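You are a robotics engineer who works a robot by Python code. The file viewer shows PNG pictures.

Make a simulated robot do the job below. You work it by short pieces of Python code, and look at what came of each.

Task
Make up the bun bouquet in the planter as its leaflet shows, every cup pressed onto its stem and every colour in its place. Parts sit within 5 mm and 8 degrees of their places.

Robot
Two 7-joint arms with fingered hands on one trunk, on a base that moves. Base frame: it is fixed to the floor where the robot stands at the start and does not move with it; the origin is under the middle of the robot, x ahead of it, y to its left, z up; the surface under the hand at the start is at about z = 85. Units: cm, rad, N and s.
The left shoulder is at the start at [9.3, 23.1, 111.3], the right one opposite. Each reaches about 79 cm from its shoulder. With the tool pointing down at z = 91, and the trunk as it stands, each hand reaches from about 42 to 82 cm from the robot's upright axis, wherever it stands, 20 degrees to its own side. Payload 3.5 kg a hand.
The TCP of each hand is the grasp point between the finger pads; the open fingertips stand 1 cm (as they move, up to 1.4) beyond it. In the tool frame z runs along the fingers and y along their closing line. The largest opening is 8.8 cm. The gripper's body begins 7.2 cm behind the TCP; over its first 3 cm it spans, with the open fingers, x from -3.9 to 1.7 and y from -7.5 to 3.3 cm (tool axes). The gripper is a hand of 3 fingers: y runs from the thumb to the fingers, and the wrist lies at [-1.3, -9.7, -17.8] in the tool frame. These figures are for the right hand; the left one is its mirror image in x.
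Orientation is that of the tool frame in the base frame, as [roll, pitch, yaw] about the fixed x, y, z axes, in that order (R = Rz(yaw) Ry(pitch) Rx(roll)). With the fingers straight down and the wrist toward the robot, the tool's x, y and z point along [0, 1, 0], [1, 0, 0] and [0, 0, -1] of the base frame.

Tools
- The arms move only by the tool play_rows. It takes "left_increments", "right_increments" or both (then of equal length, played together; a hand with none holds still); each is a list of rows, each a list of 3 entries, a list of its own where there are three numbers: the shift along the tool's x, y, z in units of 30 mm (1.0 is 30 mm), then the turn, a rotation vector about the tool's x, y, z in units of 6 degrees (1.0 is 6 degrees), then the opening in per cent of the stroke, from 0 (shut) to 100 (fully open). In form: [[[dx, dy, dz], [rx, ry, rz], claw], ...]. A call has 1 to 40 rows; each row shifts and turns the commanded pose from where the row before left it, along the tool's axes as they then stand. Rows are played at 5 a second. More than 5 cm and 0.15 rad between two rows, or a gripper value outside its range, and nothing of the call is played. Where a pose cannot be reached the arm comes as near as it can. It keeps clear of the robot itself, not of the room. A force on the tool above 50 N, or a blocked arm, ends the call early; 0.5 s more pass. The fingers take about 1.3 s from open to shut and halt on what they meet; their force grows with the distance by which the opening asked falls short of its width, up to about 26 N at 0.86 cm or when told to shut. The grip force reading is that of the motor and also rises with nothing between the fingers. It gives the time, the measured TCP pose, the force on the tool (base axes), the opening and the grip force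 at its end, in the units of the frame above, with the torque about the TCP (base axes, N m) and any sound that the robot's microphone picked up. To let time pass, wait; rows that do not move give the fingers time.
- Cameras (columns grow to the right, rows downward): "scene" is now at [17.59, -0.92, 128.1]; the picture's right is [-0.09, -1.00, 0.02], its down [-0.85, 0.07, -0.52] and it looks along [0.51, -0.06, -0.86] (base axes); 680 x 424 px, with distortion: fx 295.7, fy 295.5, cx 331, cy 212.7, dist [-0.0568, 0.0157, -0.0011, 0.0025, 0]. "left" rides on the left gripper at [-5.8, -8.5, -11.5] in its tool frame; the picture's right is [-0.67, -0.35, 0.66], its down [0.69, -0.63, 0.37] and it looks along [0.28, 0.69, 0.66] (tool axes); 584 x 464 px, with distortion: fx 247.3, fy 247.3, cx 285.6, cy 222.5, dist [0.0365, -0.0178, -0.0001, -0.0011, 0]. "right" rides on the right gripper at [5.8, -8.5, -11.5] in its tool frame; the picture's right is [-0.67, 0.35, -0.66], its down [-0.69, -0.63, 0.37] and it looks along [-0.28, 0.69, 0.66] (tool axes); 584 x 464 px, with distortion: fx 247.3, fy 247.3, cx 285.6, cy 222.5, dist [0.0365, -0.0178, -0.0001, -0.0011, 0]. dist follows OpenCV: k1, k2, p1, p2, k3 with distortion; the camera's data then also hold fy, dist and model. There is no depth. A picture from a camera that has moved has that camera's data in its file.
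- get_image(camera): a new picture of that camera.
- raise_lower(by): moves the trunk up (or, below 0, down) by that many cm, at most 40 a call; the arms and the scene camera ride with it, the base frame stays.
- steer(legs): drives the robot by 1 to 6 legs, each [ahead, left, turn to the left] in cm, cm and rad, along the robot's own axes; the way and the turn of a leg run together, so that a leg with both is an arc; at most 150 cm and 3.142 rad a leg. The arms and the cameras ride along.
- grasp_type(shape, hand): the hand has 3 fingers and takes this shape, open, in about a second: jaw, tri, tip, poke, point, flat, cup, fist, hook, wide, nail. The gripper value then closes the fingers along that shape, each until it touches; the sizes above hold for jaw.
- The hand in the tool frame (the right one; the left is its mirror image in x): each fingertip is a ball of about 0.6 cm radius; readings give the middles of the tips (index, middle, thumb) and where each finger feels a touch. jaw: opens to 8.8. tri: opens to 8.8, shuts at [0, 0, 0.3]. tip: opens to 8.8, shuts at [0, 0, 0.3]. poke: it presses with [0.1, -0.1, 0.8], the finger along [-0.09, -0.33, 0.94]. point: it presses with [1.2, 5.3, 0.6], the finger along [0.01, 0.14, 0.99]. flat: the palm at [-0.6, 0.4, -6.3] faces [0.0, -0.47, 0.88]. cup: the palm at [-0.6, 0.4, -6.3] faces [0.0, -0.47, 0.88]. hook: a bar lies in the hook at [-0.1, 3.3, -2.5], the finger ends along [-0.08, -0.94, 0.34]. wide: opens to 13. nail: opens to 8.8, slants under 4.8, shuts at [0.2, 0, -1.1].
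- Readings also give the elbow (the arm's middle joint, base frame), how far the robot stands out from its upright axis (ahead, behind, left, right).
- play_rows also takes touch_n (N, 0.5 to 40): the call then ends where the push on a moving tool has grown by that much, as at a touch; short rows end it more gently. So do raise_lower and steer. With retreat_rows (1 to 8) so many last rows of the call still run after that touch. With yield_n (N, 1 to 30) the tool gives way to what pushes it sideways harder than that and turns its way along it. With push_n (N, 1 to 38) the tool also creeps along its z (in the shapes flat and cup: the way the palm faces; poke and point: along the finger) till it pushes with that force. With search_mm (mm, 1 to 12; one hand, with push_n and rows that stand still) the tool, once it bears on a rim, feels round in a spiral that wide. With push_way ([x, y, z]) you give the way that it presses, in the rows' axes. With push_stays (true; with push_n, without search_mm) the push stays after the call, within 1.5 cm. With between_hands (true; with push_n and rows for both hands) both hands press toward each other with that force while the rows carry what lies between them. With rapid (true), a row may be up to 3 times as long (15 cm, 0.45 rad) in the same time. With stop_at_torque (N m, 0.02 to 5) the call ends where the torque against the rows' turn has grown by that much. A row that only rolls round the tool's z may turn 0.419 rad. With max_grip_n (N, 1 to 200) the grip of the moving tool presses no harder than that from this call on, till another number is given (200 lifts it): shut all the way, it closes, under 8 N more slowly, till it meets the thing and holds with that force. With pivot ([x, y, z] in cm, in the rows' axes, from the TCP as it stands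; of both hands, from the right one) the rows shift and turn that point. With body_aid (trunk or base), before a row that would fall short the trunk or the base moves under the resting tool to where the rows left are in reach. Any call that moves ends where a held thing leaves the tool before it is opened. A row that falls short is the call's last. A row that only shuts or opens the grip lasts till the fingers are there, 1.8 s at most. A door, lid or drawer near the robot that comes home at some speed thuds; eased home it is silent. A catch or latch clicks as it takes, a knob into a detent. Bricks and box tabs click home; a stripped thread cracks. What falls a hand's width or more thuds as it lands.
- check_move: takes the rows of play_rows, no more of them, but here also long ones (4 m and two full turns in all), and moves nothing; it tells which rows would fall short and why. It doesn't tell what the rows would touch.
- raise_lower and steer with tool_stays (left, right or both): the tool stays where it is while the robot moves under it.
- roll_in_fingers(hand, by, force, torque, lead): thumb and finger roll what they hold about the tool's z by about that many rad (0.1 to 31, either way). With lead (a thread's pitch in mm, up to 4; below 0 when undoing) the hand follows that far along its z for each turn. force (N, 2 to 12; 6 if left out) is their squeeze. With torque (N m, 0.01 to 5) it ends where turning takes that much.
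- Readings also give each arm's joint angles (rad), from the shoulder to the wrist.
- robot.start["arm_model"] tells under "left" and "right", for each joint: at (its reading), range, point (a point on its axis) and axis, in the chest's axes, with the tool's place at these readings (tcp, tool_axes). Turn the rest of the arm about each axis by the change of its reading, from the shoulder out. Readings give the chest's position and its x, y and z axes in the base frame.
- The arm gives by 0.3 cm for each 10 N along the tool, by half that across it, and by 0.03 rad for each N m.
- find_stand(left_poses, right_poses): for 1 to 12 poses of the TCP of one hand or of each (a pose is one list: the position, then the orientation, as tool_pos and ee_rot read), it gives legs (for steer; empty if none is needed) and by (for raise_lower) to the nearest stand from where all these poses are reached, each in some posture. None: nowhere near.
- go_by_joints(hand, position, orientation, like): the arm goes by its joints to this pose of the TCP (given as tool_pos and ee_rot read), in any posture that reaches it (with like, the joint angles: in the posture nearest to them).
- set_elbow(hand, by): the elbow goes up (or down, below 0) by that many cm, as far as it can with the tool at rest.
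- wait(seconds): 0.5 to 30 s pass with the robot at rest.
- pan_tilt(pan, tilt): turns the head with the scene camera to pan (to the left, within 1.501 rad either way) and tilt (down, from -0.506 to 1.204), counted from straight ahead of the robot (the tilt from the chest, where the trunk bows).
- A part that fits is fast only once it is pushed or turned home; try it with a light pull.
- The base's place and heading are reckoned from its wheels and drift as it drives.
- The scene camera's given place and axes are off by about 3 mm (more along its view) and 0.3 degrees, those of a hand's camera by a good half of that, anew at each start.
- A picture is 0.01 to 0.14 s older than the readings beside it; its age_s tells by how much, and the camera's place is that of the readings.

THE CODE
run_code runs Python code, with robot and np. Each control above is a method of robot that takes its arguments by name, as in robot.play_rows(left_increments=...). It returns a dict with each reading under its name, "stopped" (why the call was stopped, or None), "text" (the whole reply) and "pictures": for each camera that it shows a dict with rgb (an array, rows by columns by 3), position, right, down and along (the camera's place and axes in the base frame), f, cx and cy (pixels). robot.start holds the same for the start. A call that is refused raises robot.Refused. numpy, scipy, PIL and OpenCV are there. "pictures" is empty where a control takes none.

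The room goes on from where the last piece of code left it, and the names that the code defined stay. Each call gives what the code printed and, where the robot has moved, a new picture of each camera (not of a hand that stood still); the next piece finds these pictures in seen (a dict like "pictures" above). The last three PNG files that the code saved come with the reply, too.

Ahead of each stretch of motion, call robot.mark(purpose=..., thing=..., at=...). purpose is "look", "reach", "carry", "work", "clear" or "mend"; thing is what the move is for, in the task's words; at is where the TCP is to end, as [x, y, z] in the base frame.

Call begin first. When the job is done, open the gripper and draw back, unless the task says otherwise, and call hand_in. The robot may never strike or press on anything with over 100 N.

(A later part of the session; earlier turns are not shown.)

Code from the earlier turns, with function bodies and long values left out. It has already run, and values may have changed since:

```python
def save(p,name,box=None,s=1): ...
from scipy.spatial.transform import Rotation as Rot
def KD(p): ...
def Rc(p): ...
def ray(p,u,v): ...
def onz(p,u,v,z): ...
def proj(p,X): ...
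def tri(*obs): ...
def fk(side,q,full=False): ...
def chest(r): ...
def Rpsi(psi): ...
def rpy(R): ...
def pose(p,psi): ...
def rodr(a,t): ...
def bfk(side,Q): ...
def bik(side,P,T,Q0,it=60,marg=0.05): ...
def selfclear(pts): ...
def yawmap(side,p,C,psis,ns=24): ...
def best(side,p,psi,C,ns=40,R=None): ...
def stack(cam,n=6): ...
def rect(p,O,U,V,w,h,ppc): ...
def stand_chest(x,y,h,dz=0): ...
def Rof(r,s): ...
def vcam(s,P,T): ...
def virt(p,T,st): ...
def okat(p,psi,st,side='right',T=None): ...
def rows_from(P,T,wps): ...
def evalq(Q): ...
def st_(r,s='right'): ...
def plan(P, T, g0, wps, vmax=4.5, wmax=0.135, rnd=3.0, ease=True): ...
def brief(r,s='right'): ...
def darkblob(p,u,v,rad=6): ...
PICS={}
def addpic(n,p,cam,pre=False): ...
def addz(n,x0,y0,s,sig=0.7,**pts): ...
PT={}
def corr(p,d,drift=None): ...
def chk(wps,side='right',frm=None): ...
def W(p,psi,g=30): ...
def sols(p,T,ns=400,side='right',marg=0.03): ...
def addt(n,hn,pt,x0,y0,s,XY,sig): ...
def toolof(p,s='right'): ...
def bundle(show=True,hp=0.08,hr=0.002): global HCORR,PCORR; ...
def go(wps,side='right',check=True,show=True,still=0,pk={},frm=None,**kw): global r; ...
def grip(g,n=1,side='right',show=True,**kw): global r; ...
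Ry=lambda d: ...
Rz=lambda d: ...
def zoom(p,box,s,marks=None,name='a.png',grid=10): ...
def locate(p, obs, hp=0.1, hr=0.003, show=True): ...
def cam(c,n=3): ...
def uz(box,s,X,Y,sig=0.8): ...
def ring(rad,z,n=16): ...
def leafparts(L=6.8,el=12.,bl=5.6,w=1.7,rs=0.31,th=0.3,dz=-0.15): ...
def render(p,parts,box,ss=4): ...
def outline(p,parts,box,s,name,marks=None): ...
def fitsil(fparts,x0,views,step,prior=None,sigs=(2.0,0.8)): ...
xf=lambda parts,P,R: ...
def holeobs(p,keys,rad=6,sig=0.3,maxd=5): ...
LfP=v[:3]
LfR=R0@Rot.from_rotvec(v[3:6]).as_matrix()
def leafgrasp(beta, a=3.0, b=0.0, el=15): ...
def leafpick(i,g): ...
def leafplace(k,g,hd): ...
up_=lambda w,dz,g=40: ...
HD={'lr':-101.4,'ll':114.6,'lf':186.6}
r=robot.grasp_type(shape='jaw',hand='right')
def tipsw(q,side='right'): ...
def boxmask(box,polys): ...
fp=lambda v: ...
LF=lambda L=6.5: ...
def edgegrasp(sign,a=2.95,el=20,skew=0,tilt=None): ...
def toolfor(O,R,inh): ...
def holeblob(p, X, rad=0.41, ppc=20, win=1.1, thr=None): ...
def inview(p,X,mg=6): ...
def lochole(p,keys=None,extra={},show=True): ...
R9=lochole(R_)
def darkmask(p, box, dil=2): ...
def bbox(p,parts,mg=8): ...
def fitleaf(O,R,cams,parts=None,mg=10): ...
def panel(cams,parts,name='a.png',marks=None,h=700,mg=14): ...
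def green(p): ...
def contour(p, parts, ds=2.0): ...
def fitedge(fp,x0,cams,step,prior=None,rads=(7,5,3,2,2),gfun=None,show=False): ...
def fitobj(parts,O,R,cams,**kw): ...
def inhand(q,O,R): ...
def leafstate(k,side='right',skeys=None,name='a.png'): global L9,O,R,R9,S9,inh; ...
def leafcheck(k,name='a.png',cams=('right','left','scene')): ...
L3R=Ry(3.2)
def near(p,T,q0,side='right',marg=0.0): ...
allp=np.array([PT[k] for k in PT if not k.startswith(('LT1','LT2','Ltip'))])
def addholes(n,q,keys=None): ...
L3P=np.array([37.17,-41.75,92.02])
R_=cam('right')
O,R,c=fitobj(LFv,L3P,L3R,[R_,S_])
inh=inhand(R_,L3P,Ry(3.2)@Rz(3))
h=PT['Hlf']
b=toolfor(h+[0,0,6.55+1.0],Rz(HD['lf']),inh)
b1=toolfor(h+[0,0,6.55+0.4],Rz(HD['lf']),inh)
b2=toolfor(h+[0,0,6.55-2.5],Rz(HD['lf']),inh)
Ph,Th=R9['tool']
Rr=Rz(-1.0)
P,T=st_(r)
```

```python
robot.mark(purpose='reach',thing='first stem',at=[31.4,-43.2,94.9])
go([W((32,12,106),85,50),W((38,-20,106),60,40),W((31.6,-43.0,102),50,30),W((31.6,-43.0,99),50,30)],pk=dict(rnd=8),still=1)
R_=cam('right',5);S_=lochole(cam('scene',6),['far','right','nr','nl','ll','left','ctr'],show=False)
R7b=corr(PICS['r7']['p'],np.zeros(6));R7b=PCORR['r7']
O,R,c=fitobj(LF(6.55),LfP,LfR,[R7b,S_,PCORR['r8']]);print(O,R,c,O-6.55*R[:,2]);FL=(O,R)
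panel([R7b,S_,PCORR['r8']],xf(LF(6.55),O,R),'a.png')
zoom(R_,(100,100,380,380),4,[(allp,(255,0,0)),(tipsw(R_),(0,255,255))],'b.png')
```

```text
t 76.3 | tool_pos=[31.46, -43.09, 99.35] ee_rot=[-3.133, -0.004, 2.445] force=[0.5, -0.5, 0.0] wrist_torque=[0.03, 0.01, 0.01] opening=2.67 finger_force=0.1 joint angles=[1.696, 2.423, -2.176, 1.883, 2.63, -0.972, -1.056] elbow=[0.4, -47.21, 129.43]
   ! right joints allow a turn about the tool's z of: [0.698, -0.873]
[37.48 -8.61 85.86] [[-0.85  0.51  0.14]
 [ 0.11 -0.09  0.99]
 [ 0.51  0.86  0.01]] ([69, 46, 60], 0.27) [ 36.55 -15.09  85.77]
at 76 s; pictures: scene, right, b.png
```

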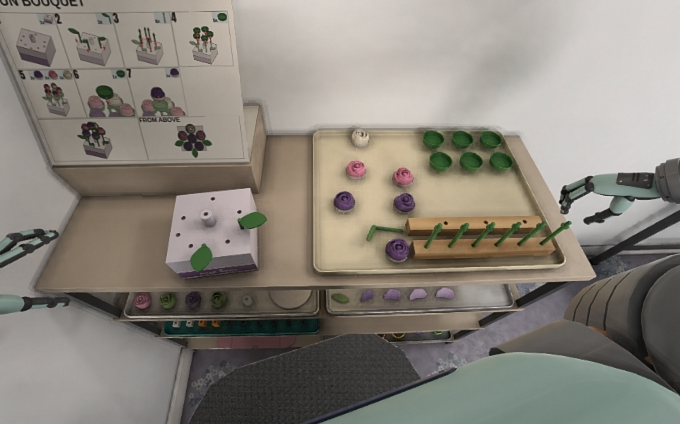

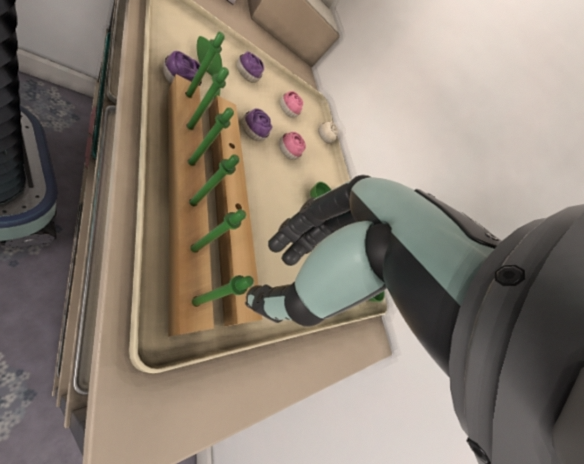

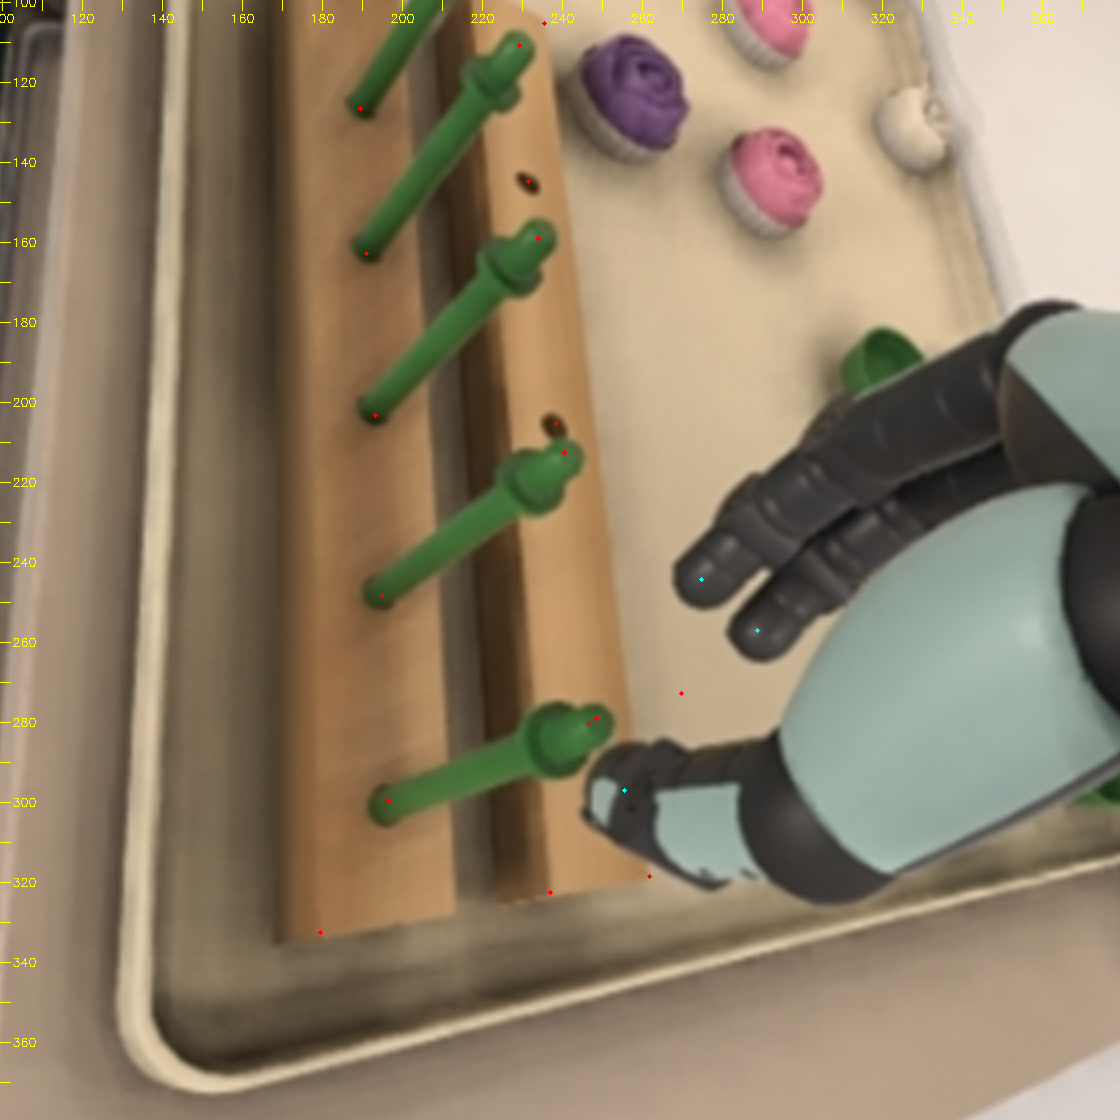

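```python
R11=R_;cp_,cR_=chest(r)
def leafgrasp(beta,a=3.1,b=0.0,el=20):
    e=np.radians(el);u=np.array([np.cos(e),0,np.sin(e)]);n=np.array([-np.sin(e),0,np.cos(e)]);w=np.array([0,1.,0])
    z=-u*np.cos(np.radians(beta))-w*np.sin(np.radians(beta));y=-n;T=np.stack([np.cross(y,z),y,z],1)
    return np.array([0,0,-0.19])+u*a+w*b-T@[0.15,-0.1,0.1],T
def slerp(A,B,t): return A@Rot.from_rotvec(Rot.from_matrix(A.T@B).as_rotvec()*t).as_matrix()
def simpath(wps,side,q0,P,T,show=True):
    q=q0.copy();out=[]
    for p,Rr,g in plan(P,T,0,wps,rnd=5):
        q,e,el=near(p,Rr,q,side,0.05);out.append((q.copy(),e,el))
    return out
PLn,TLn=st_(r,'left');ql=np.array(r['left_joint angles'])
for beta in (40,50,60):
    gp,gR=leafgrasp(beta);a=(FL[0]+FL[1]@gp,FL[1]@gR);b=(PT['Hll']+[0,0,2.6]+Rz(HD['ll'])@gp,Rz(HD['ll'])@gR)
    print(beta,'turn',np.degrees(Rot.from_matrix(TLn.T@a[1]).magnitude()),np.degrees(Rot.from_matrix(b[1].T@a[1]).magnitude()),a[0],b[0])
    wp=[(np.array([27,30,110.]),slerp(TLn,a[1],0.3),30),(np.array([35,2,106.]),slerp(TLn,a[1],0.85),30),up_(a,8),up_(a,0),up_(a,10),(np.array([38,6,110.]),slerp(a[1],b[1],0.45),0),(np.array([34,22,110.]),slerp(a[1],b[1],0.85),0),up_(b,8),up_(b,0)]
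    print('  ',chk(wp,'left')[:250])
    q=ql.copy();P,T=PLn,TLn
    for w in wp:
        q,e,el=simpath([w],'left',q,P,T)[-1];P,T=w[0],w[1];print('     ',w[0],q,round(e,2),el)
```

```text
40 turn 109.23484746639284 118.42945744725922 [34.92 -7.42 87.43] [31.23 32.78 96.49]
   every row is in reach
      [ 27.  30. 110.] [ 0.17  0.48  0.27  2.36  1.86 -1.47  0.07] 0.0 [-5.98 42.78 95.82]
      [ 35.   2. 106.] [ 0.87  0.13 -0.5   1.78  1.77 -1.69 -0.37] 0.0 [ 15.37  32.12 102.39]
      [34.92 -7.42 95.43] [ 0.87 -0.13 -0.66  1.37  1.6  -1.63 -0.78] 0.0 [ 15.23  24.02 101.95]
      [34.92 -7.42 87.43] [ 0.76 -0.17 -0.68  1.2   1.5  -1.5  -1.04] 0.0 [12.83 23.02 99.79]
      [34.92 -7.42 97.43] [ 0.9  -0.13 -0.65  1.4   1.63 -1.67 -0.72] 0.0 [ 15.87  24.05 102.66]
      [ 38.   6. 110.] [ 1.27  0.23 -0.67  1.7   2.02 -2.2  -0.87] 0.0 [ 21.64  33.12 113.36]
      [ 34.  22. 110.] [ 0.91  0.61 -0.51  2.32  1.93 -2.48 -1.42] 0.0 [ 12.79  45.29 107.92]
      [ 31.23  32.78 104.49] [ 0.31  0.39  0.    2.43  1.52 -2.4  -2.48] 0.0 [-0.75 40.27 95.35]
      [31.23 32.78 96.49] [ 0.1   0.25 -0.03  2.33  1.12 -2.01 -2.95] 0.0 [-6.53 35.21 92.56]
50 turn 111.10628596965 118.42945744725922 [34.94 -7.42 87.46] [31.2  32.77 96.49]
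   every row is in reach
      [ 27.  30. 110.] [ 0.2   0.53  0.26  2.33  1.9  -1.48  0.12] 0.0 [-5.55 44.05 96.66]
      [ 35.   2. 106.] [ 0.96  0.14 -0.53  1.66  1.91 -1.74 -0.29] 0.0 [ 17.22  32.36 104.7 ]
      [34.94 -7.42 95.46] [ 1.   -0.15 -0.67  1.19  1.76 -1.72 -0.7 ] 0.0 [ 17.44  23.06 104.82]
      [34.94 -7.42 87.46] [ 0.9  -0.2  -0.68  1.01  1.65 -1.6  -0.95] 0.0 [ 15.45  21.79 102.7 ]
      [34.94 -7.42 97.46] [ 1.03 -0.15 -0.65  1.22  1.79 -1.75 -0.64] 0.0 [ 17.95  23.13 105.52]
      [ 38.   6. 110.] [ 1.37  0.21 -0.74  1.6   2.13 -2.29 -0.69] 0.0 [ 22.72  31.6  116.16]
      [ 34.  22. 110.] [ 1.02  0.62 -0.66  2.33  1.95 -2.59 -1.1 ] 0.0 [ 14.63  45.03 110.37]
      [ 31.2   32.77 104.49] [ 0.29  0.14 -0.    2.46  1.25 -2.51 -2.51] 0.81 [ 0.25 33.17 93.2 ]
      [31.2  32.77 96.49] [ 0.04  0.16 -0.1   2.37  0.83 -1.92 -2.91] 0.0 [-7.56 32.17 91.86]
60 turn 113.54770097643043 118.42945744725922 [34.95 -7.42 87.49] [31.17 32.76 96.49]
   left hand would fall short: row 8 (row 8: joint 4 at its end (1 is at the shoulder); short by 2.7 cm and 0.07 rad; another posture of the arm reaches the last pose; with body_aid the robot looks for a place from which the rows are in reach)
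      [ 27.  30. 110.] [ 0.22  0.57  0.24  2.3   1.94 -1.5   0.17] 0.0 [-5.12 45.19 97.5 ]
      [ 35.   2. 106.] [ 1.05  0.15 -0.56  1.53  2.06 -1.81 -0.23] 0.0 [ 18.76  32.09 106.89]
      [34.95 -7.42 95.49] [ 1.14 -0.19 -0.66  0.96  1.93 -1.81 -0.66] 0.0 [ 19.16  21.27 108.02]
      [34.95 -7.42 87.49] [ 1.07 -0.27 -0.67  0.72  1.81 -1.69 -0.94] 0.0 [ 17.73  19.44 106.55]
      [34.95 -7.42 97.49] [ 1.16 -0.19 -0.65  0.99  1.95 -1.85 -0.6 ] 0.0 [ 19.54  21.42 108.64]
      [ 38.   6. 110.] [ 1.47  0.17 -0.81  1.46  2.25 -2.39 -0.53] 0.0 [ 23.45  29.64 118.66]
      [ 34.  22. 110.] [ 1.16  0.64 -0.83  2.31  2.03 -2.7  -0.77] 0.0 [ 16.71  44.47 113.82]
      [ 31.17  32.76 104.49] [ 0.24 -0.23 -0.    2.46  0.66 -2.33 -2.9 ] 1.56 [ 0.82 22.07 93.26]
      [31.17 32.76 96.49] [-0.02  0.   -0.15  2.38  0.51 -1.82 -2.95] 0.0 [-8.2  26.85 91.45]
at 76 s; pictures: scene
```

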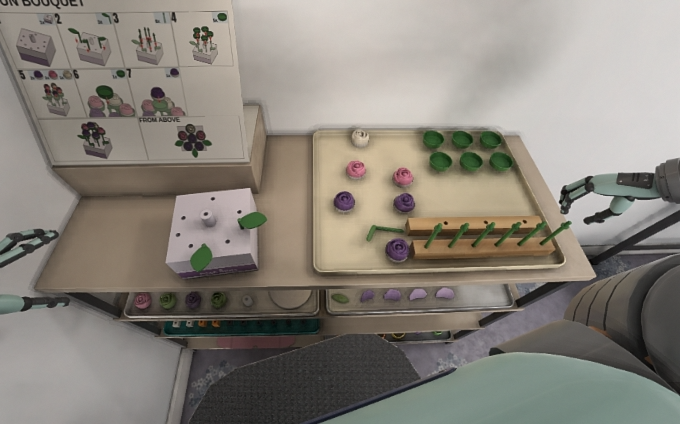

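```python
gp,gR=leafgrasp(45);a=(FL[0]+FL[1]@gp,FL[1]@gR)
robot.mark(purpose='mend',thing='fallen leaf',at=a[0].tolist())
go([(np.array([27,30,110.]),slerp(TLn,a[1],0.3),70),(np.array([35,4,107.]),slerp(TLn,a[1],0.85),35),(a[0]-a[1][:,2]*8,a[1],28)],'left',pk=dict(rnd=8,vmax=4),still=1)
L_=cam('left');S_=cam('scene')
outline(L_,xf(LF(6.55),*FL),(250,150,520,420),4,'a.png',[(allp,(255,0,0)),(tipsw(L_,'left'),(0,255,255))])
```

```text
t 80.4 | tool_pos=[33.6, -5.37, 95.25] ee_rot=[2.968, -0.262, -0.402] force=[0.0, 0.9, -0.3] wrist_torque=[-0.03, -0.02, -0.01] opening=2.52 finger_force=0.1 joint angles=[1.023, 0.094, -0.908, 1.447, 1.829, -1.422, -0.726] elbow=[18.37, 30.02, 105.44]
   ! left joints allow a turn about the tool's z of: [3.491, -1.571]
at 80 s; pictures: scene, left, a.png
```

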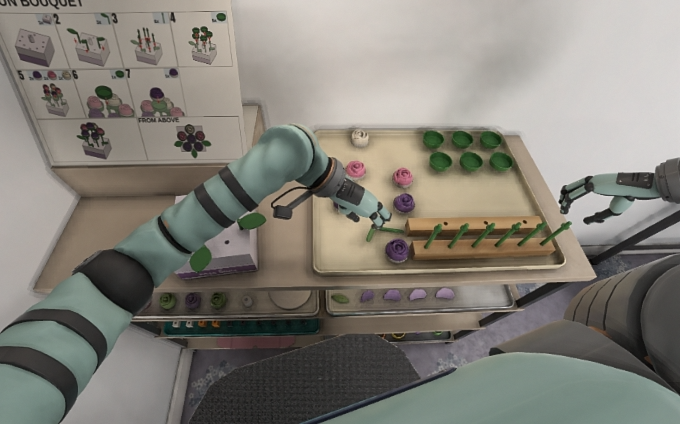

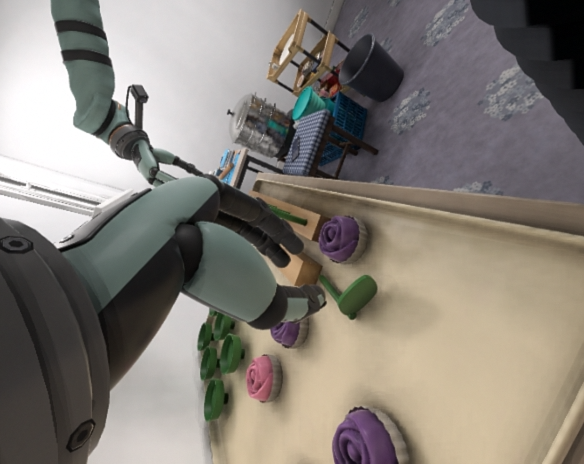

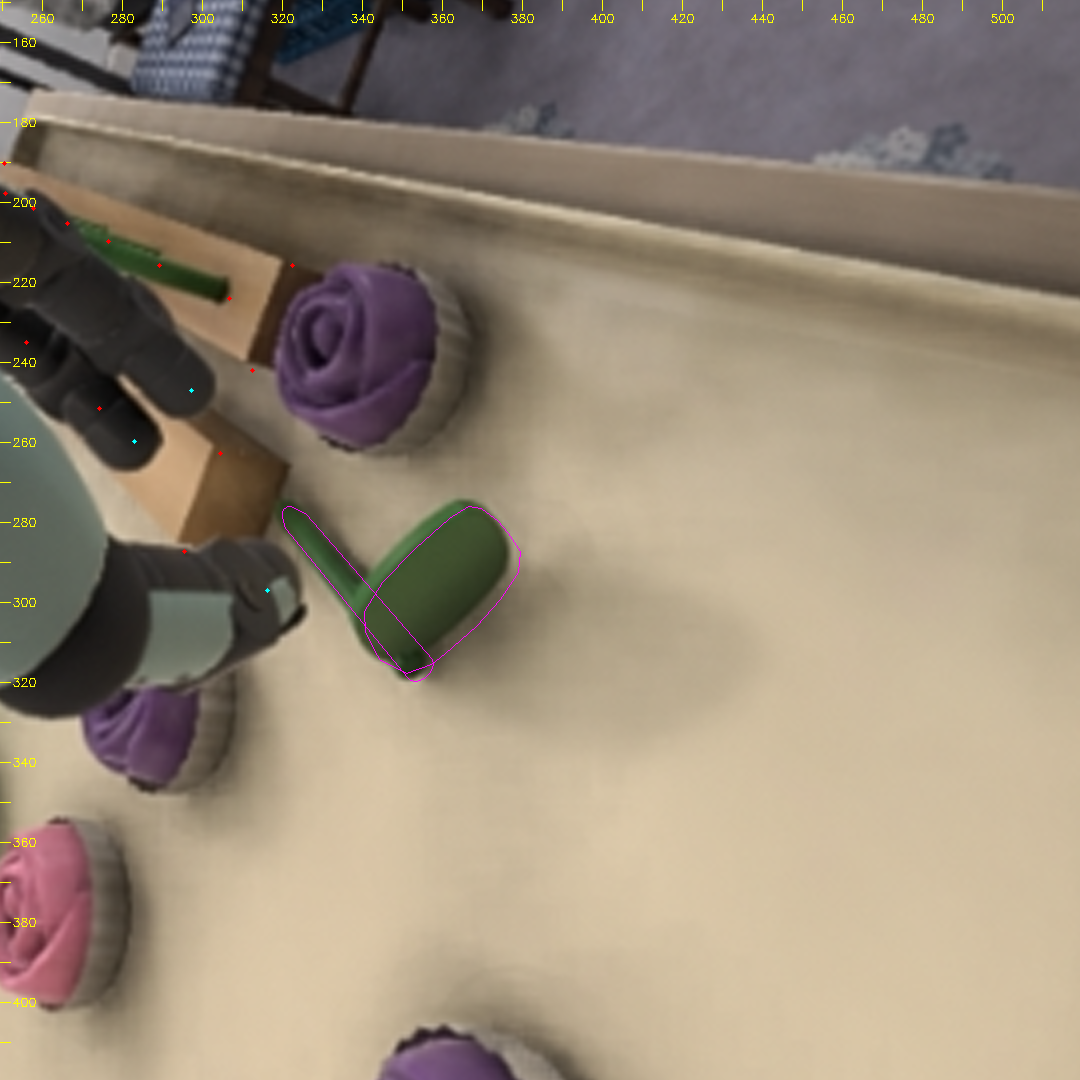

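```python
r=robot.set_elbow(hand='left',by=7);brief(r,'left')
if r['stopped'] is None and r['left_elbow'][2]>110:
    go([(a[0]-a[1][:,2]*2.5,a[1],26),(a[0],a[1],26)],'left',pk=dict(vmax=2,rnd=0),still=1)
L_=cam('left');S_=cam('scene');print(L_['tool'][0],a[0])
panel([L_,S_],xf(LF(6.55),*FL),marks=[(tipsw(L_,'left'),(0,255,255))],mg=25)
```

```text
t 81.2 | tool_pos=[33.62, -5.41, 95.26] ee_rot=[2.971, -0.264, -0.4] force=[0.1, -0.2, 0.8] wrist_torque=[-0.01, 0.02, -0.01] opening=2.53 finger_force=0.1 joint angles=[1.276, 0.241, -1.234, 1.457, 2.03, -1.031, -0.855] elbow=[21.3, 32.48, 112.09]
t 83.0 | tool_pos=[34.87, -7.29, 87.16] ee_rot=[2.971, -0.261, -0.402] force=[-0.5, 0.2, -0.2] wrist_torque=[0.02, 0.0, 0.0] opening=2.52 finger_force=0.1 joint angles=[1.147, 0.068, -1.241, 1.164, 2.0, -1.028, -1.086] elbow=[19.92, 28.29, 107.53]
   ! left joints allow a turn about the tool's z of: [0.873, -0.524]
[34.88 -7.34 87.02] [34.93 -7.42 87.45]
at 83 s; pictures: scene, left, a.png
```

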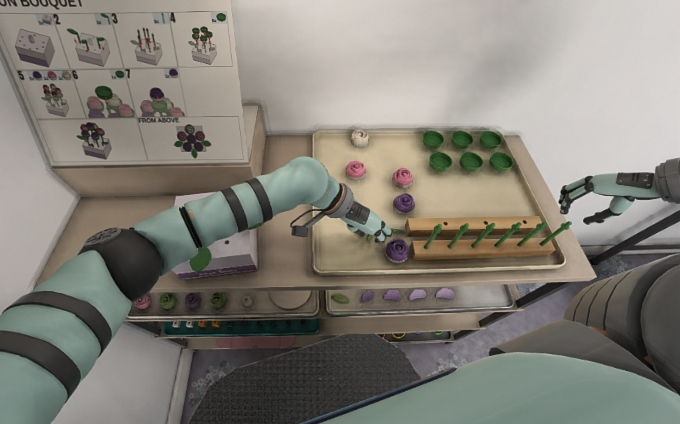

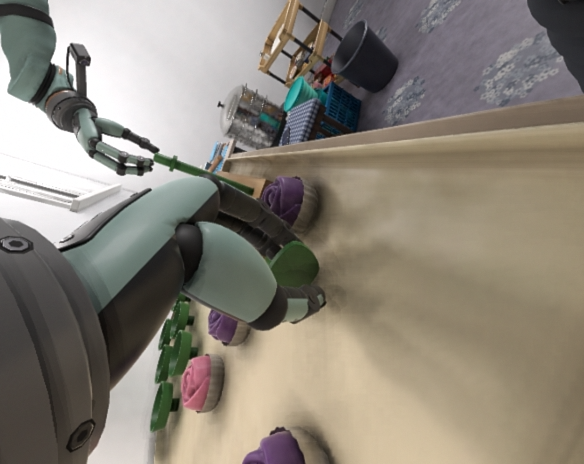

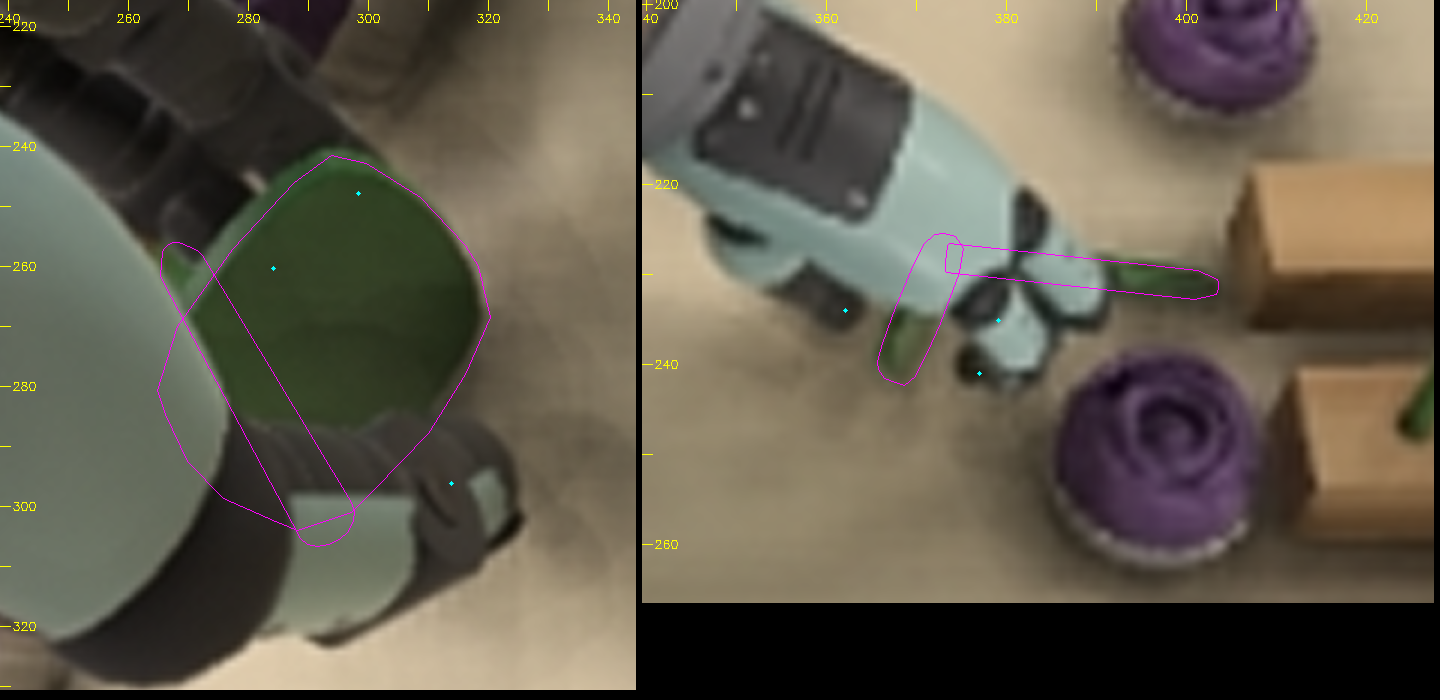

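```python
e=np.radians(20);u=np.array([np.cos(e),0,np.sin(e)]);n=np.array([-np.sin(e),0,np.cos(e)])
tl=(tipsw(L_,'left')-FL[0])@FL[1]-[0,0,-0.19];ab=np.stack([tl@u,tl[:,1],tl@n],1);hw=np.interp(ab[:,0],np.array([0,.06,.2,.36,.52,.68,.84,.96,1])*5.7,np.array([.19,.34,.68,.89,1,.86,.54,.2,0])*1.76)
print(ab,hw-np.abs(ab[:,1]))
if (hw-np.abs(ab[:,1])).min()>0.45:
    grip(0,4,'left',max_grip_n=5)
    L_=cam('left');S_=cam('scene');panel([L_,S_],xf(LF(6.55),*FL),marks=[(tipsw(L_,'left'),(0,255,255))],mg=25)
```

```text
[[ 3.23 -1.01 -1.69]
 [ 2.31 -0.04 -1.73]
 [ 2.96 -0.55  1.77]] [0.67 1.58 1.21]
t 85.5 | tool_pos=[34.87, -7.3, 87.19] ee_rot=[2.971, -0.265, -0.4] force=[-0.3, -0.5, 0.7] wrist_torque=[-0.01, 0.04, 0.01] opening=0.01 finger_force=5.0 joint angles=[1.147, 0.07, -1.241, 1.166, 2.0, -1.028, -1.084] elbow=[20.11, 28.24, 107.61]
    left_touch: [[-0.63, 0.02, 0.29], [0.77, -0.2, 0.39], [0.14, -0.29, 0.3]]
   ! left joints allow a turn about the tool's z of: [0.873, -0.524]
   tips [[-0.56, 0.55, 0.39], [0.86, 0.35, 0.38], [-0.04, -0.82, 0.22]]
at 86 s; pictures: scene, left, a.png
```

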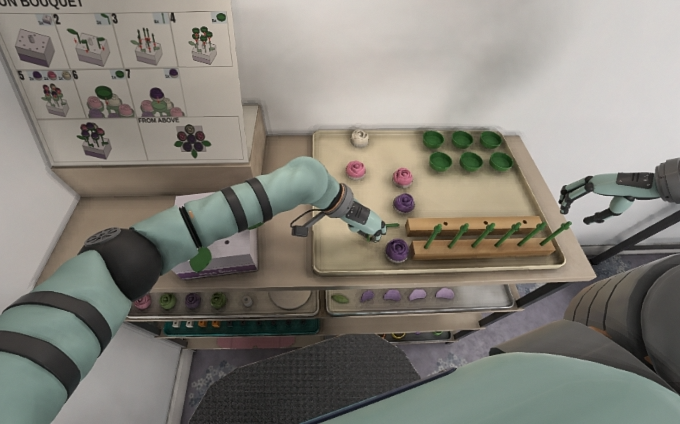

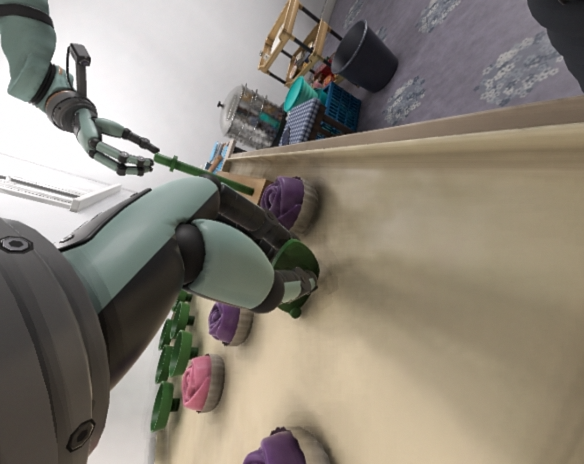

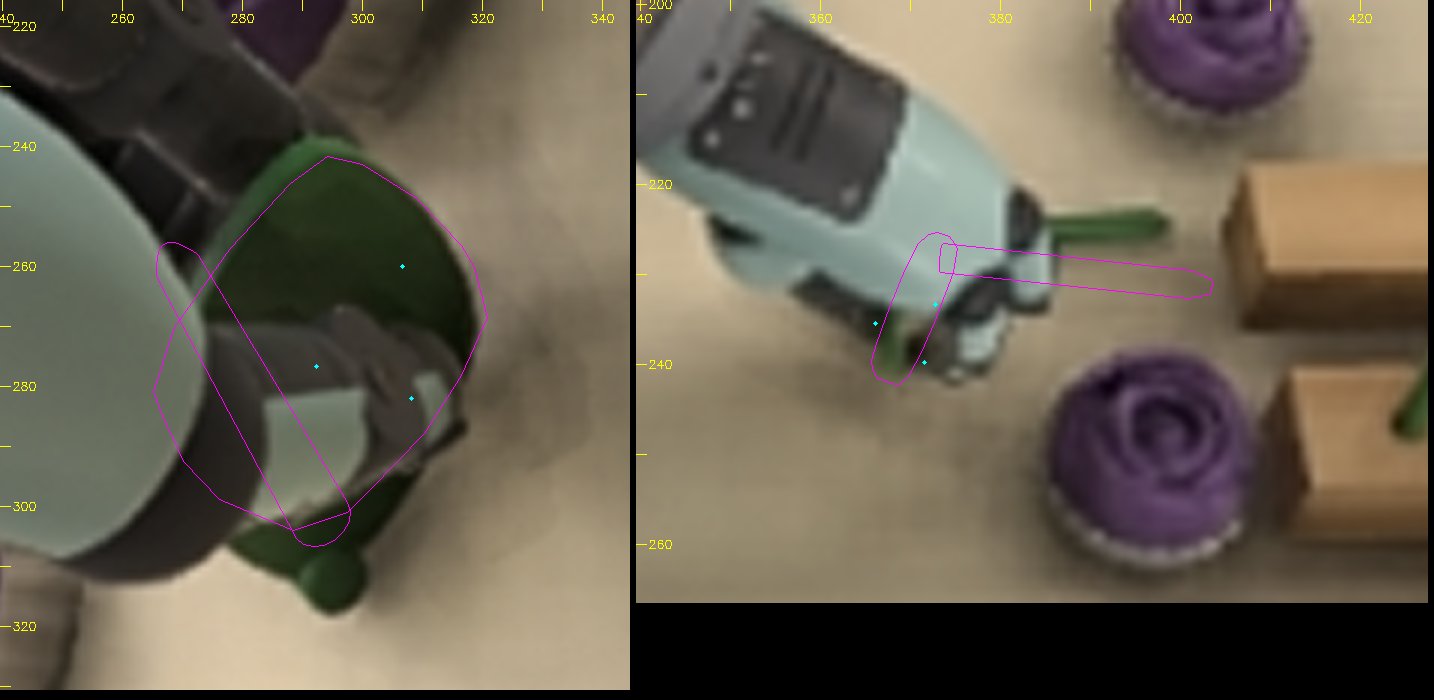

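```python
P,T=st_(r,'left');Ph,Th=L_['tool']
Rr=Rz(10);inh=inhand(L_,Ph+Rr@(FL[0]-Ph),Rr@FL[1])
go([(P+[0,0.5,10],T,0)],'left',pk=dict(vmax=2.5),still=1)
L_=cam('left');S_=cam('scene');R_=cam('right');Ph,Th=L_['tool']
O,R,c=fitobj(LF(6.55),Ph+Th@inh[0],Th@inh[1],[L_,S_,R_]);print(c);inh=inhand(L_,O,R);print(inh)
panel([L_,S_,R_],xf(LF(6.55),O,R),marks=[(tipsw(L_,'left'),(0,255,255))],mg=25)
```

```text
t 87.3 | tool_pos=[34.92, -6.74, 97.2] ee_rot=[2.973, -0.267, -0.4] force=[0.4, 0.3, 0.2] wrist_torque=[-0.02, -0.02, -0.01] opening=0.01 finger_force=4.7 joint angles=[1.325, 0.19, -1.199, 1.381, 2.07, -1.077, -0.85] elbow=[22.26, 30.66, 113.25]
    left_touch: [[-0.64, 0.07, 0.36], [0.82, -0.18, 0.37], [0.18, -0.37, 0.33]]
   ! left joints allow a turn about the tool's z of: [1.396, -0.524]
([55, 21, 53], 0.34)
(array([ 2.52, -0.9 ,  1.87]), array([[-0.58,  0.69, -0.44],
       [ 0.57, -0.06, -0.82],
       [-0.59, -0.72, -0.36]]))
at 87 s; pictures: scene, left, a.png
```

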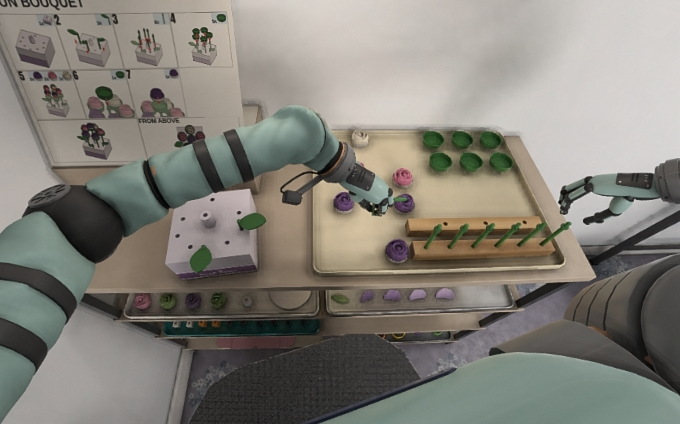

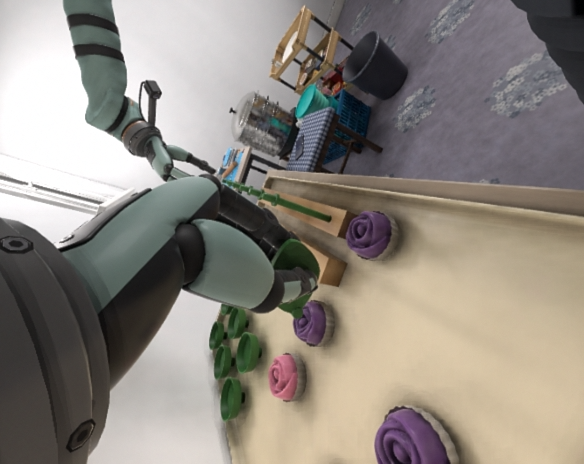

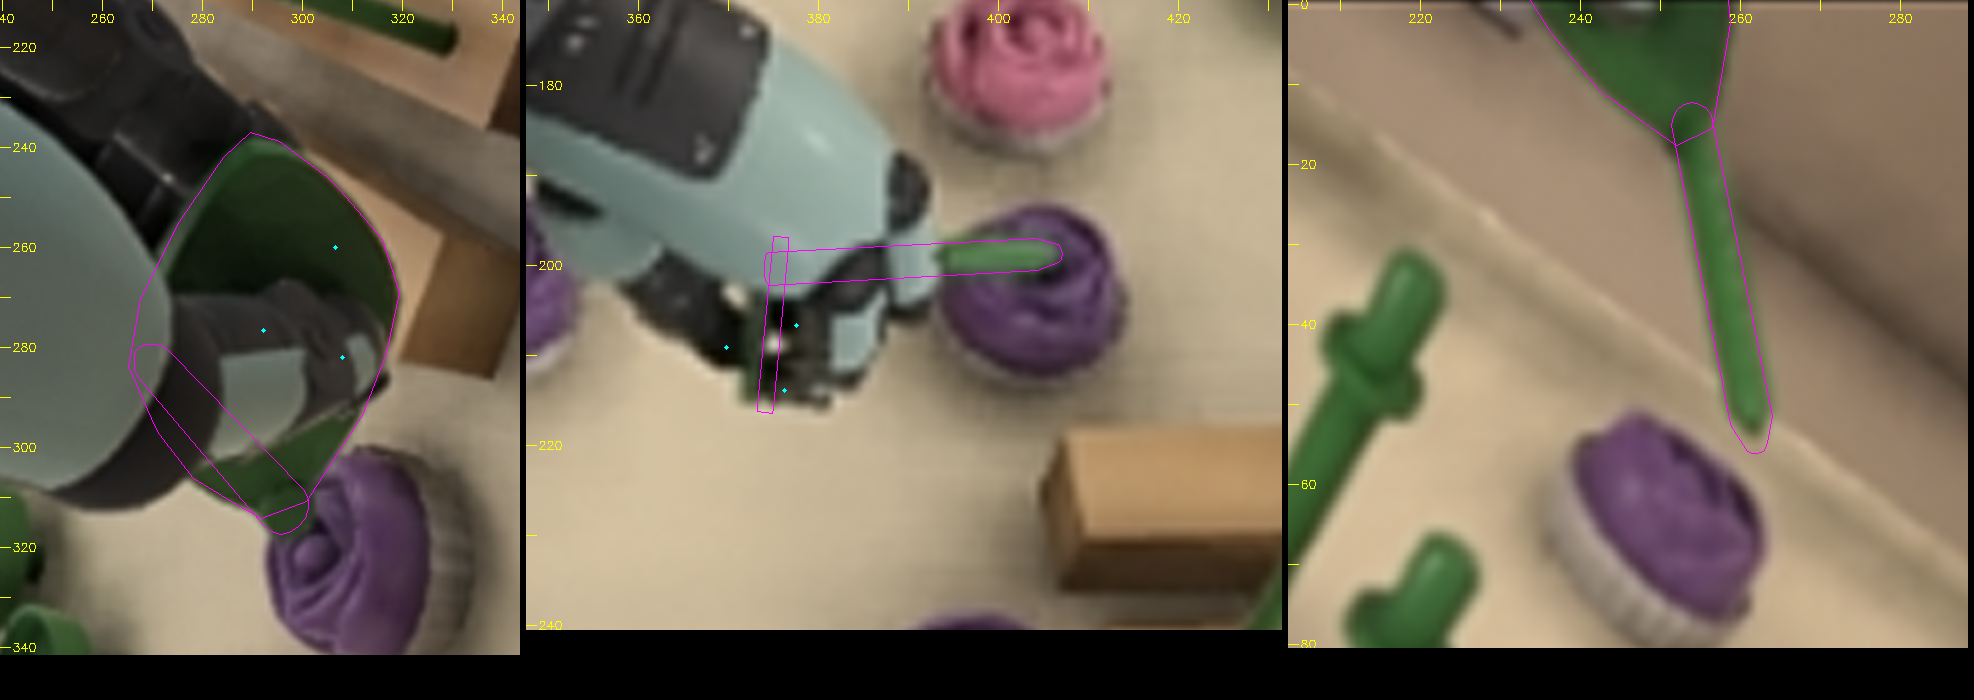

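```python
h=PT['Hll'];b=toolfor(h+[0,0,6.55+1.2],Rz(HD['ll']),inh);print(b[0],b[1],'wrist',b[0]+b[1]@[1.3,-9.7,-17.8])
P,T=st_(r,'left');ql=np.array(r['left_joint angles']);cp_,cR_=chest(r)
wp=[(np.array([37,0,107.]),slerp(T,b[1],0.25),0),(np.array([37,14,110.]),slerp(T,b[1],0.6),0),(np.array([34,28,107.]),slerp(T,b[1],0.92),0),up_(b,2,0),up_(b,0,0),up_(b,-5.2,0)]
print(chk(wp,'left'))
q=ql.copy()
for w in wp:
    q,e,el=simpath([w],'left',q,P,T)[-1];P,T=w[0],w[1];print('     ',w[0],q,round(e,2),el,'tip',P+T@(inh[0]-6.55*inh[1][:,2]))
for q,e,s in sols(*up_(b,-5.2)[:2],300,'left'):
    if q[5]<0: print(q,e)
```

```text
[ 31.6   32.89 101.85] [[-0.39 -0.18  0.9 ]
 [-0.81  0.54 -0.24]
 [-0.44 -0.82 -0.36]] wrist [ 16.79  30.8  115.6 ]
every row is in reach
      [ 37.   0. 107.] [ 1.62  0.32 -1.17  1.43  2.28 -1.5  -0.95] 0.0 [ 23.62  32.03 123.43] tip [ 38.79  -7.33 103.79]
      [ 37.  14. 110.] [ 1.67  0.66 -1.22  1.86  2.15 -1.8  -1.21] 0.0 [ 20.4   40.72 127.92] tip [ 37.26   8.06 104.36]
      [ 34.  28. 107.] [ 1.34  1.1  -1.19  2.38  1.56 -1.83 -1.68] 0.0 [ 10.2   52.43 123.4 ] tip [34.56 24.42 99.65]
      [ 31.6   32.89 103.85] [ 0.43  0.69 -0.34  2.46  1.34 -2.34 -2.24] 0.0 [  0.38  47.31 100.74] tip [32.48 29.93 96.26]
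      [ 31.6   32.89 101.85] [ 0.37  0.67 -0.36  2.44  1.21 -2.25 -2.34] 0.0 [-1.13 46.52 99.53] tip [32.48 29.93 94.26]
      [31.6  32.89 96.65] [ 0.25  0.66 -0.43  2.37  0.93 -1.98 -2.52] 0.0 [-4.51 45.73 98.18] tip [32.48 29.93 89.06]
[ 0.08 -0.15 -0.02  2.36  0.59 -2.09  2.96] [-3.97 23.34 92.03]
[ 0.2   0.53 -0.35  2.37  0.9  -2.03 -2.63] [-5.09 42.45 95.86]
[ 0.76  1.16 -1.07  2.4   0.93 -1.63 -2.03] [  1.44  54.93 113.48]
[ 1.46  1.21 -1.88  2.4   0.79 -1.36 -1.66] [  7.91  53.69 125.39]
[ 2.01  0.88 -2.54  2.38  0.56 -1.13 -1.13] [ 15.31  44.69 135.54]
at 87 s; pictures: scene
```

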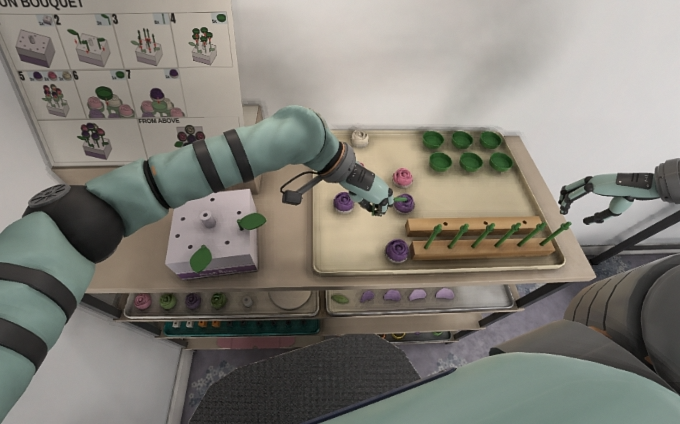

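```python
P,T=st_(r,'left');T0=T.copy()
robot.mark(purpose='mend',thing='fallen leaf',at=(b[0]-[0,0,5.2]).tolist())
go([(np.array([37,0,107.]),slerp(T0,b[1],0.25),0),(np.array([37,13,109.]),slerp(T0,b[1],0.55),0)],'left',pk=dict(rnd=6,vmax=3.3,wmax=0.11))
print(r['left_elbow'])
P,T=st_(r,'left')
for q,e,s in sols(P,T,300,'left'):
    if q[5]<0: print(q,e)
```

```text
t 90.3 | tool_pos=[36.82, 12.91, 109.07] ee_rot=[-2.411, -0.135, -1.432] force=[-0.3, 0.2, 0.1] wrist_torque=[0.0, 0.0, -0.02] opening=0.01 finger_force=5.3 joint angles=[1.674, 0.635, -1.229, 1.831, 2.185, -1.752, -1.171] elbow=[21.07, 40.43, 127.52]
    left_touch: [[-0.64, 0.16, 0.33], [0.89, -0.22, 0.37], [0.02, -0.28, 0.3]]
   ! left joints allow a turn about the tool's z of: [3.665, -3.491]
[21.07, 40.43, 127.52]
[ 1.24  0.3  -0.67  1.8   2.4  -2.76 -0.61] [ 21.07  35.07 113.05]
[ 1.38  0.46 -0.87  1.8   2.21 -2.28 -0.92] [ 21.4   38.23 118.32]
[ 1.62  0.61 -1.17  1.81  2.18 -1.82 -1.15] [ 20.96  40.05 126.11]
[ 2.01  0.68 -1.64  1.82  2.27 -1.3  -1.44] [ 18.95  38.03 136.6 ]
[ 2.45  0.51 -2.18  1.81  2.71 -0.81 -1.96] [ 15.13  29.57 145.73]
[ 2.69  0.26 -2.52  1.79 -2.83 -0.69 -2.61] [ 11.88  20.37 148.15]
at 90 s; pictures: scene, left
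```

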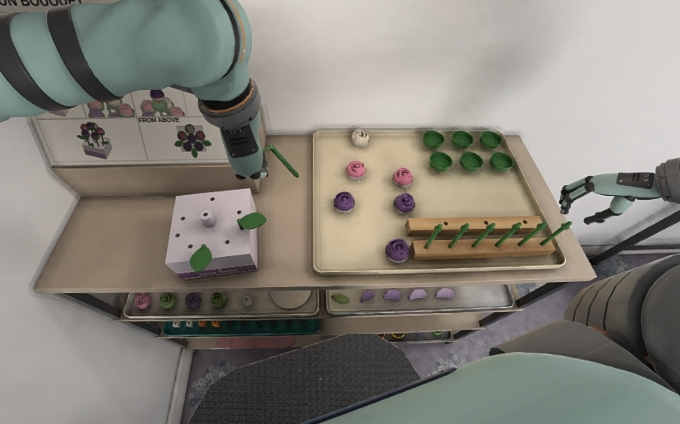

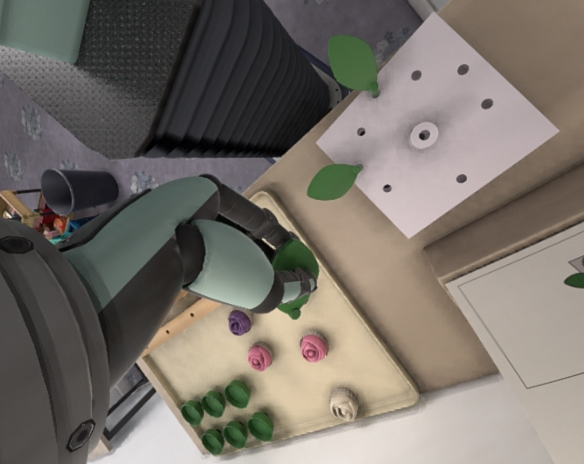

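```python
L12=lochole(cam('left'));S12=lochole(cam('scene'),['far','right','nr','nl','ll','left','ctr']);Ph,Th=L12['tool']
O,R,c=fitobj(LF(6.55),Ph+Th@inh[0],Th@inh[1],[L12,S12]);print(c);inh2=inhand(L12,O,R);print(inh2,inh2[0]-6.55*inh2[1][:,2],inh[0]-6.55*inh[1][:,2])
panel([L12,S12],xf(LF(6.55),O,R),marks=[(tipsw(L12,'left'),(0,255,255))],mg=15)
for q in (np.array([1.33,0.41,-0.8,1.8,2.26,-2.43,-0.83]),np.array([2.2,0.63,-1.87,1.82,2.42,-1.05,-1.62])):
    P,T=st_(r,'left');q=near(P,T,q,'left')[0]
    for w in [(np.array([36,19,108.5]),slerp(T0,b[1],0.72),0),(np.array([35.5,24,107.5]),slerp(T0,b[1],0.86),0),(np.array([34,29,106.]),slerp(T0,b[1],0.96),0),up_(b,1.5,0),up_(b,0,0),up_(b,-5.2,0)]:
        q,e,el=simpath([w],'left',q,P,T)[-1];P,T=w[0],w[1];print('     ',w[0],q,round(e,2),el,'tip',P+T@(inh[0]-6.55*inh[1][:,2]))
    print()
```

```text
['Hfar', 'Hright', 'Hnr', 'Hnl', 'Hll', 'Hleft', 'Hctr']
locate left 7 d [ 0.23  0.09 -0.04] [-0.17  0.22 -0.02] res max 0.20 tool [ 36.97  13.04 109.08]
['Hfar', 'Hright', 'Hnr', 'Hnl', 'Hll', 'Hleft', 'Hctr']
locate scene 7 d [ 0.01  0.02 -0.01] [-0.05  0.02 -0.07] res max 0.11 tool None
([55, 47], 0.18)
(array([ 2.57, -1.01,  1.47]), array([[-0.62,  0.64, -0.45],
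       [ 0.55, -0.04, -0.83],
       [-0.56, -0.77, -0.33]])) [5.49 4.45 3.61] [5.42 4.49 4.2 ]
      [ 36.   19.  108.5] [ 1.21  0.56 -0.79  2.06  2.17 -2.58 -1.  ] 0.0 [ 18.51  42.08 114.49] tip [ 36.17  13.88 102.11]
      [ 35.5  24.  107.5] [ 0.99  0.62 -0.68  2.24  2.   -2.73 -1.26] 0.0 [ 14.16  44.9  109.55] tip [ 35.87  19.94 100.39]
      [ 34.  29. 106.] [ 0.63  0.53 -0.41  2.38  1.7  -2.81 -1.77] 0.0 [  7.15  43.51 100.99] tip [34.71 25.73 98.52]
      [ 31.6   32.89 103.35] [ 0.34  0.41 -0.2   2.45  1.28 -2.52 -2.41] 0.0 [ 0.1  40.37 95.76] tip [32.48 29.93 95.76]
      [ 31.6   32.89 101.85] [ 0.3   0.42 -0.23  2.44  1.16 -2.4  -2.5 ] 0.0 [-1.26 40.39 95.41] tip [32.48 29.93 94.26]
      [31.6  32.89 96.65] [ 0.18  0.48 -0.32  2.37  0.89 -2.05 -2.68] 0.0 [-5.24 41.1  95.09] tip [32.48 29.93 89.06]

      [ 36.   19.  108.5] [ 2.27  0.76 -2.01  2.07  1.99 -0.99 -1.63] 0.0 [ 14.85  37.87 142.95] tip [ 36.17  13.88 102.11]
      [ 35.5  24.  107.5] [ 2.27  0.87 -2.13  2.25  1.54 -1.   -1.57] 0.0 [ 13.25  40.87 142.64] tip [ 35.87  19.94 100.39]
      [ 34.  29. 106.] [ 2.19  1.02 -2.24  2.4   1.15 -1.08 -1.53] 0.0 [ 11.1   45.49 140.47] tip [34.71 25.73 98.52]
      [ 31.6   32.89 103.35] [ 2.22  1.03 -2.52  2.46  0.75 -1.02 -1.38] 0.25 [ 10.39  45.97 140.65] tip [32.48 29.93 95.76]
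      [ 31.6   32.89 101.85] [ 2.16  1.   -2.52  2.46  0.7  -1.05 -1.31] 0.0 [ 11.52  45.88 139.51] tip [32.48 29.93 94.26]
      [31.6  32.89 96.65] [ 1.97  0.92 -2.49  2.38  0.59 -1.15 -1.19] 0.0 [ 14.62  45.95 134.75] tip [32.48 29.93 89.06]
at 90 s; pictures: a.png
```

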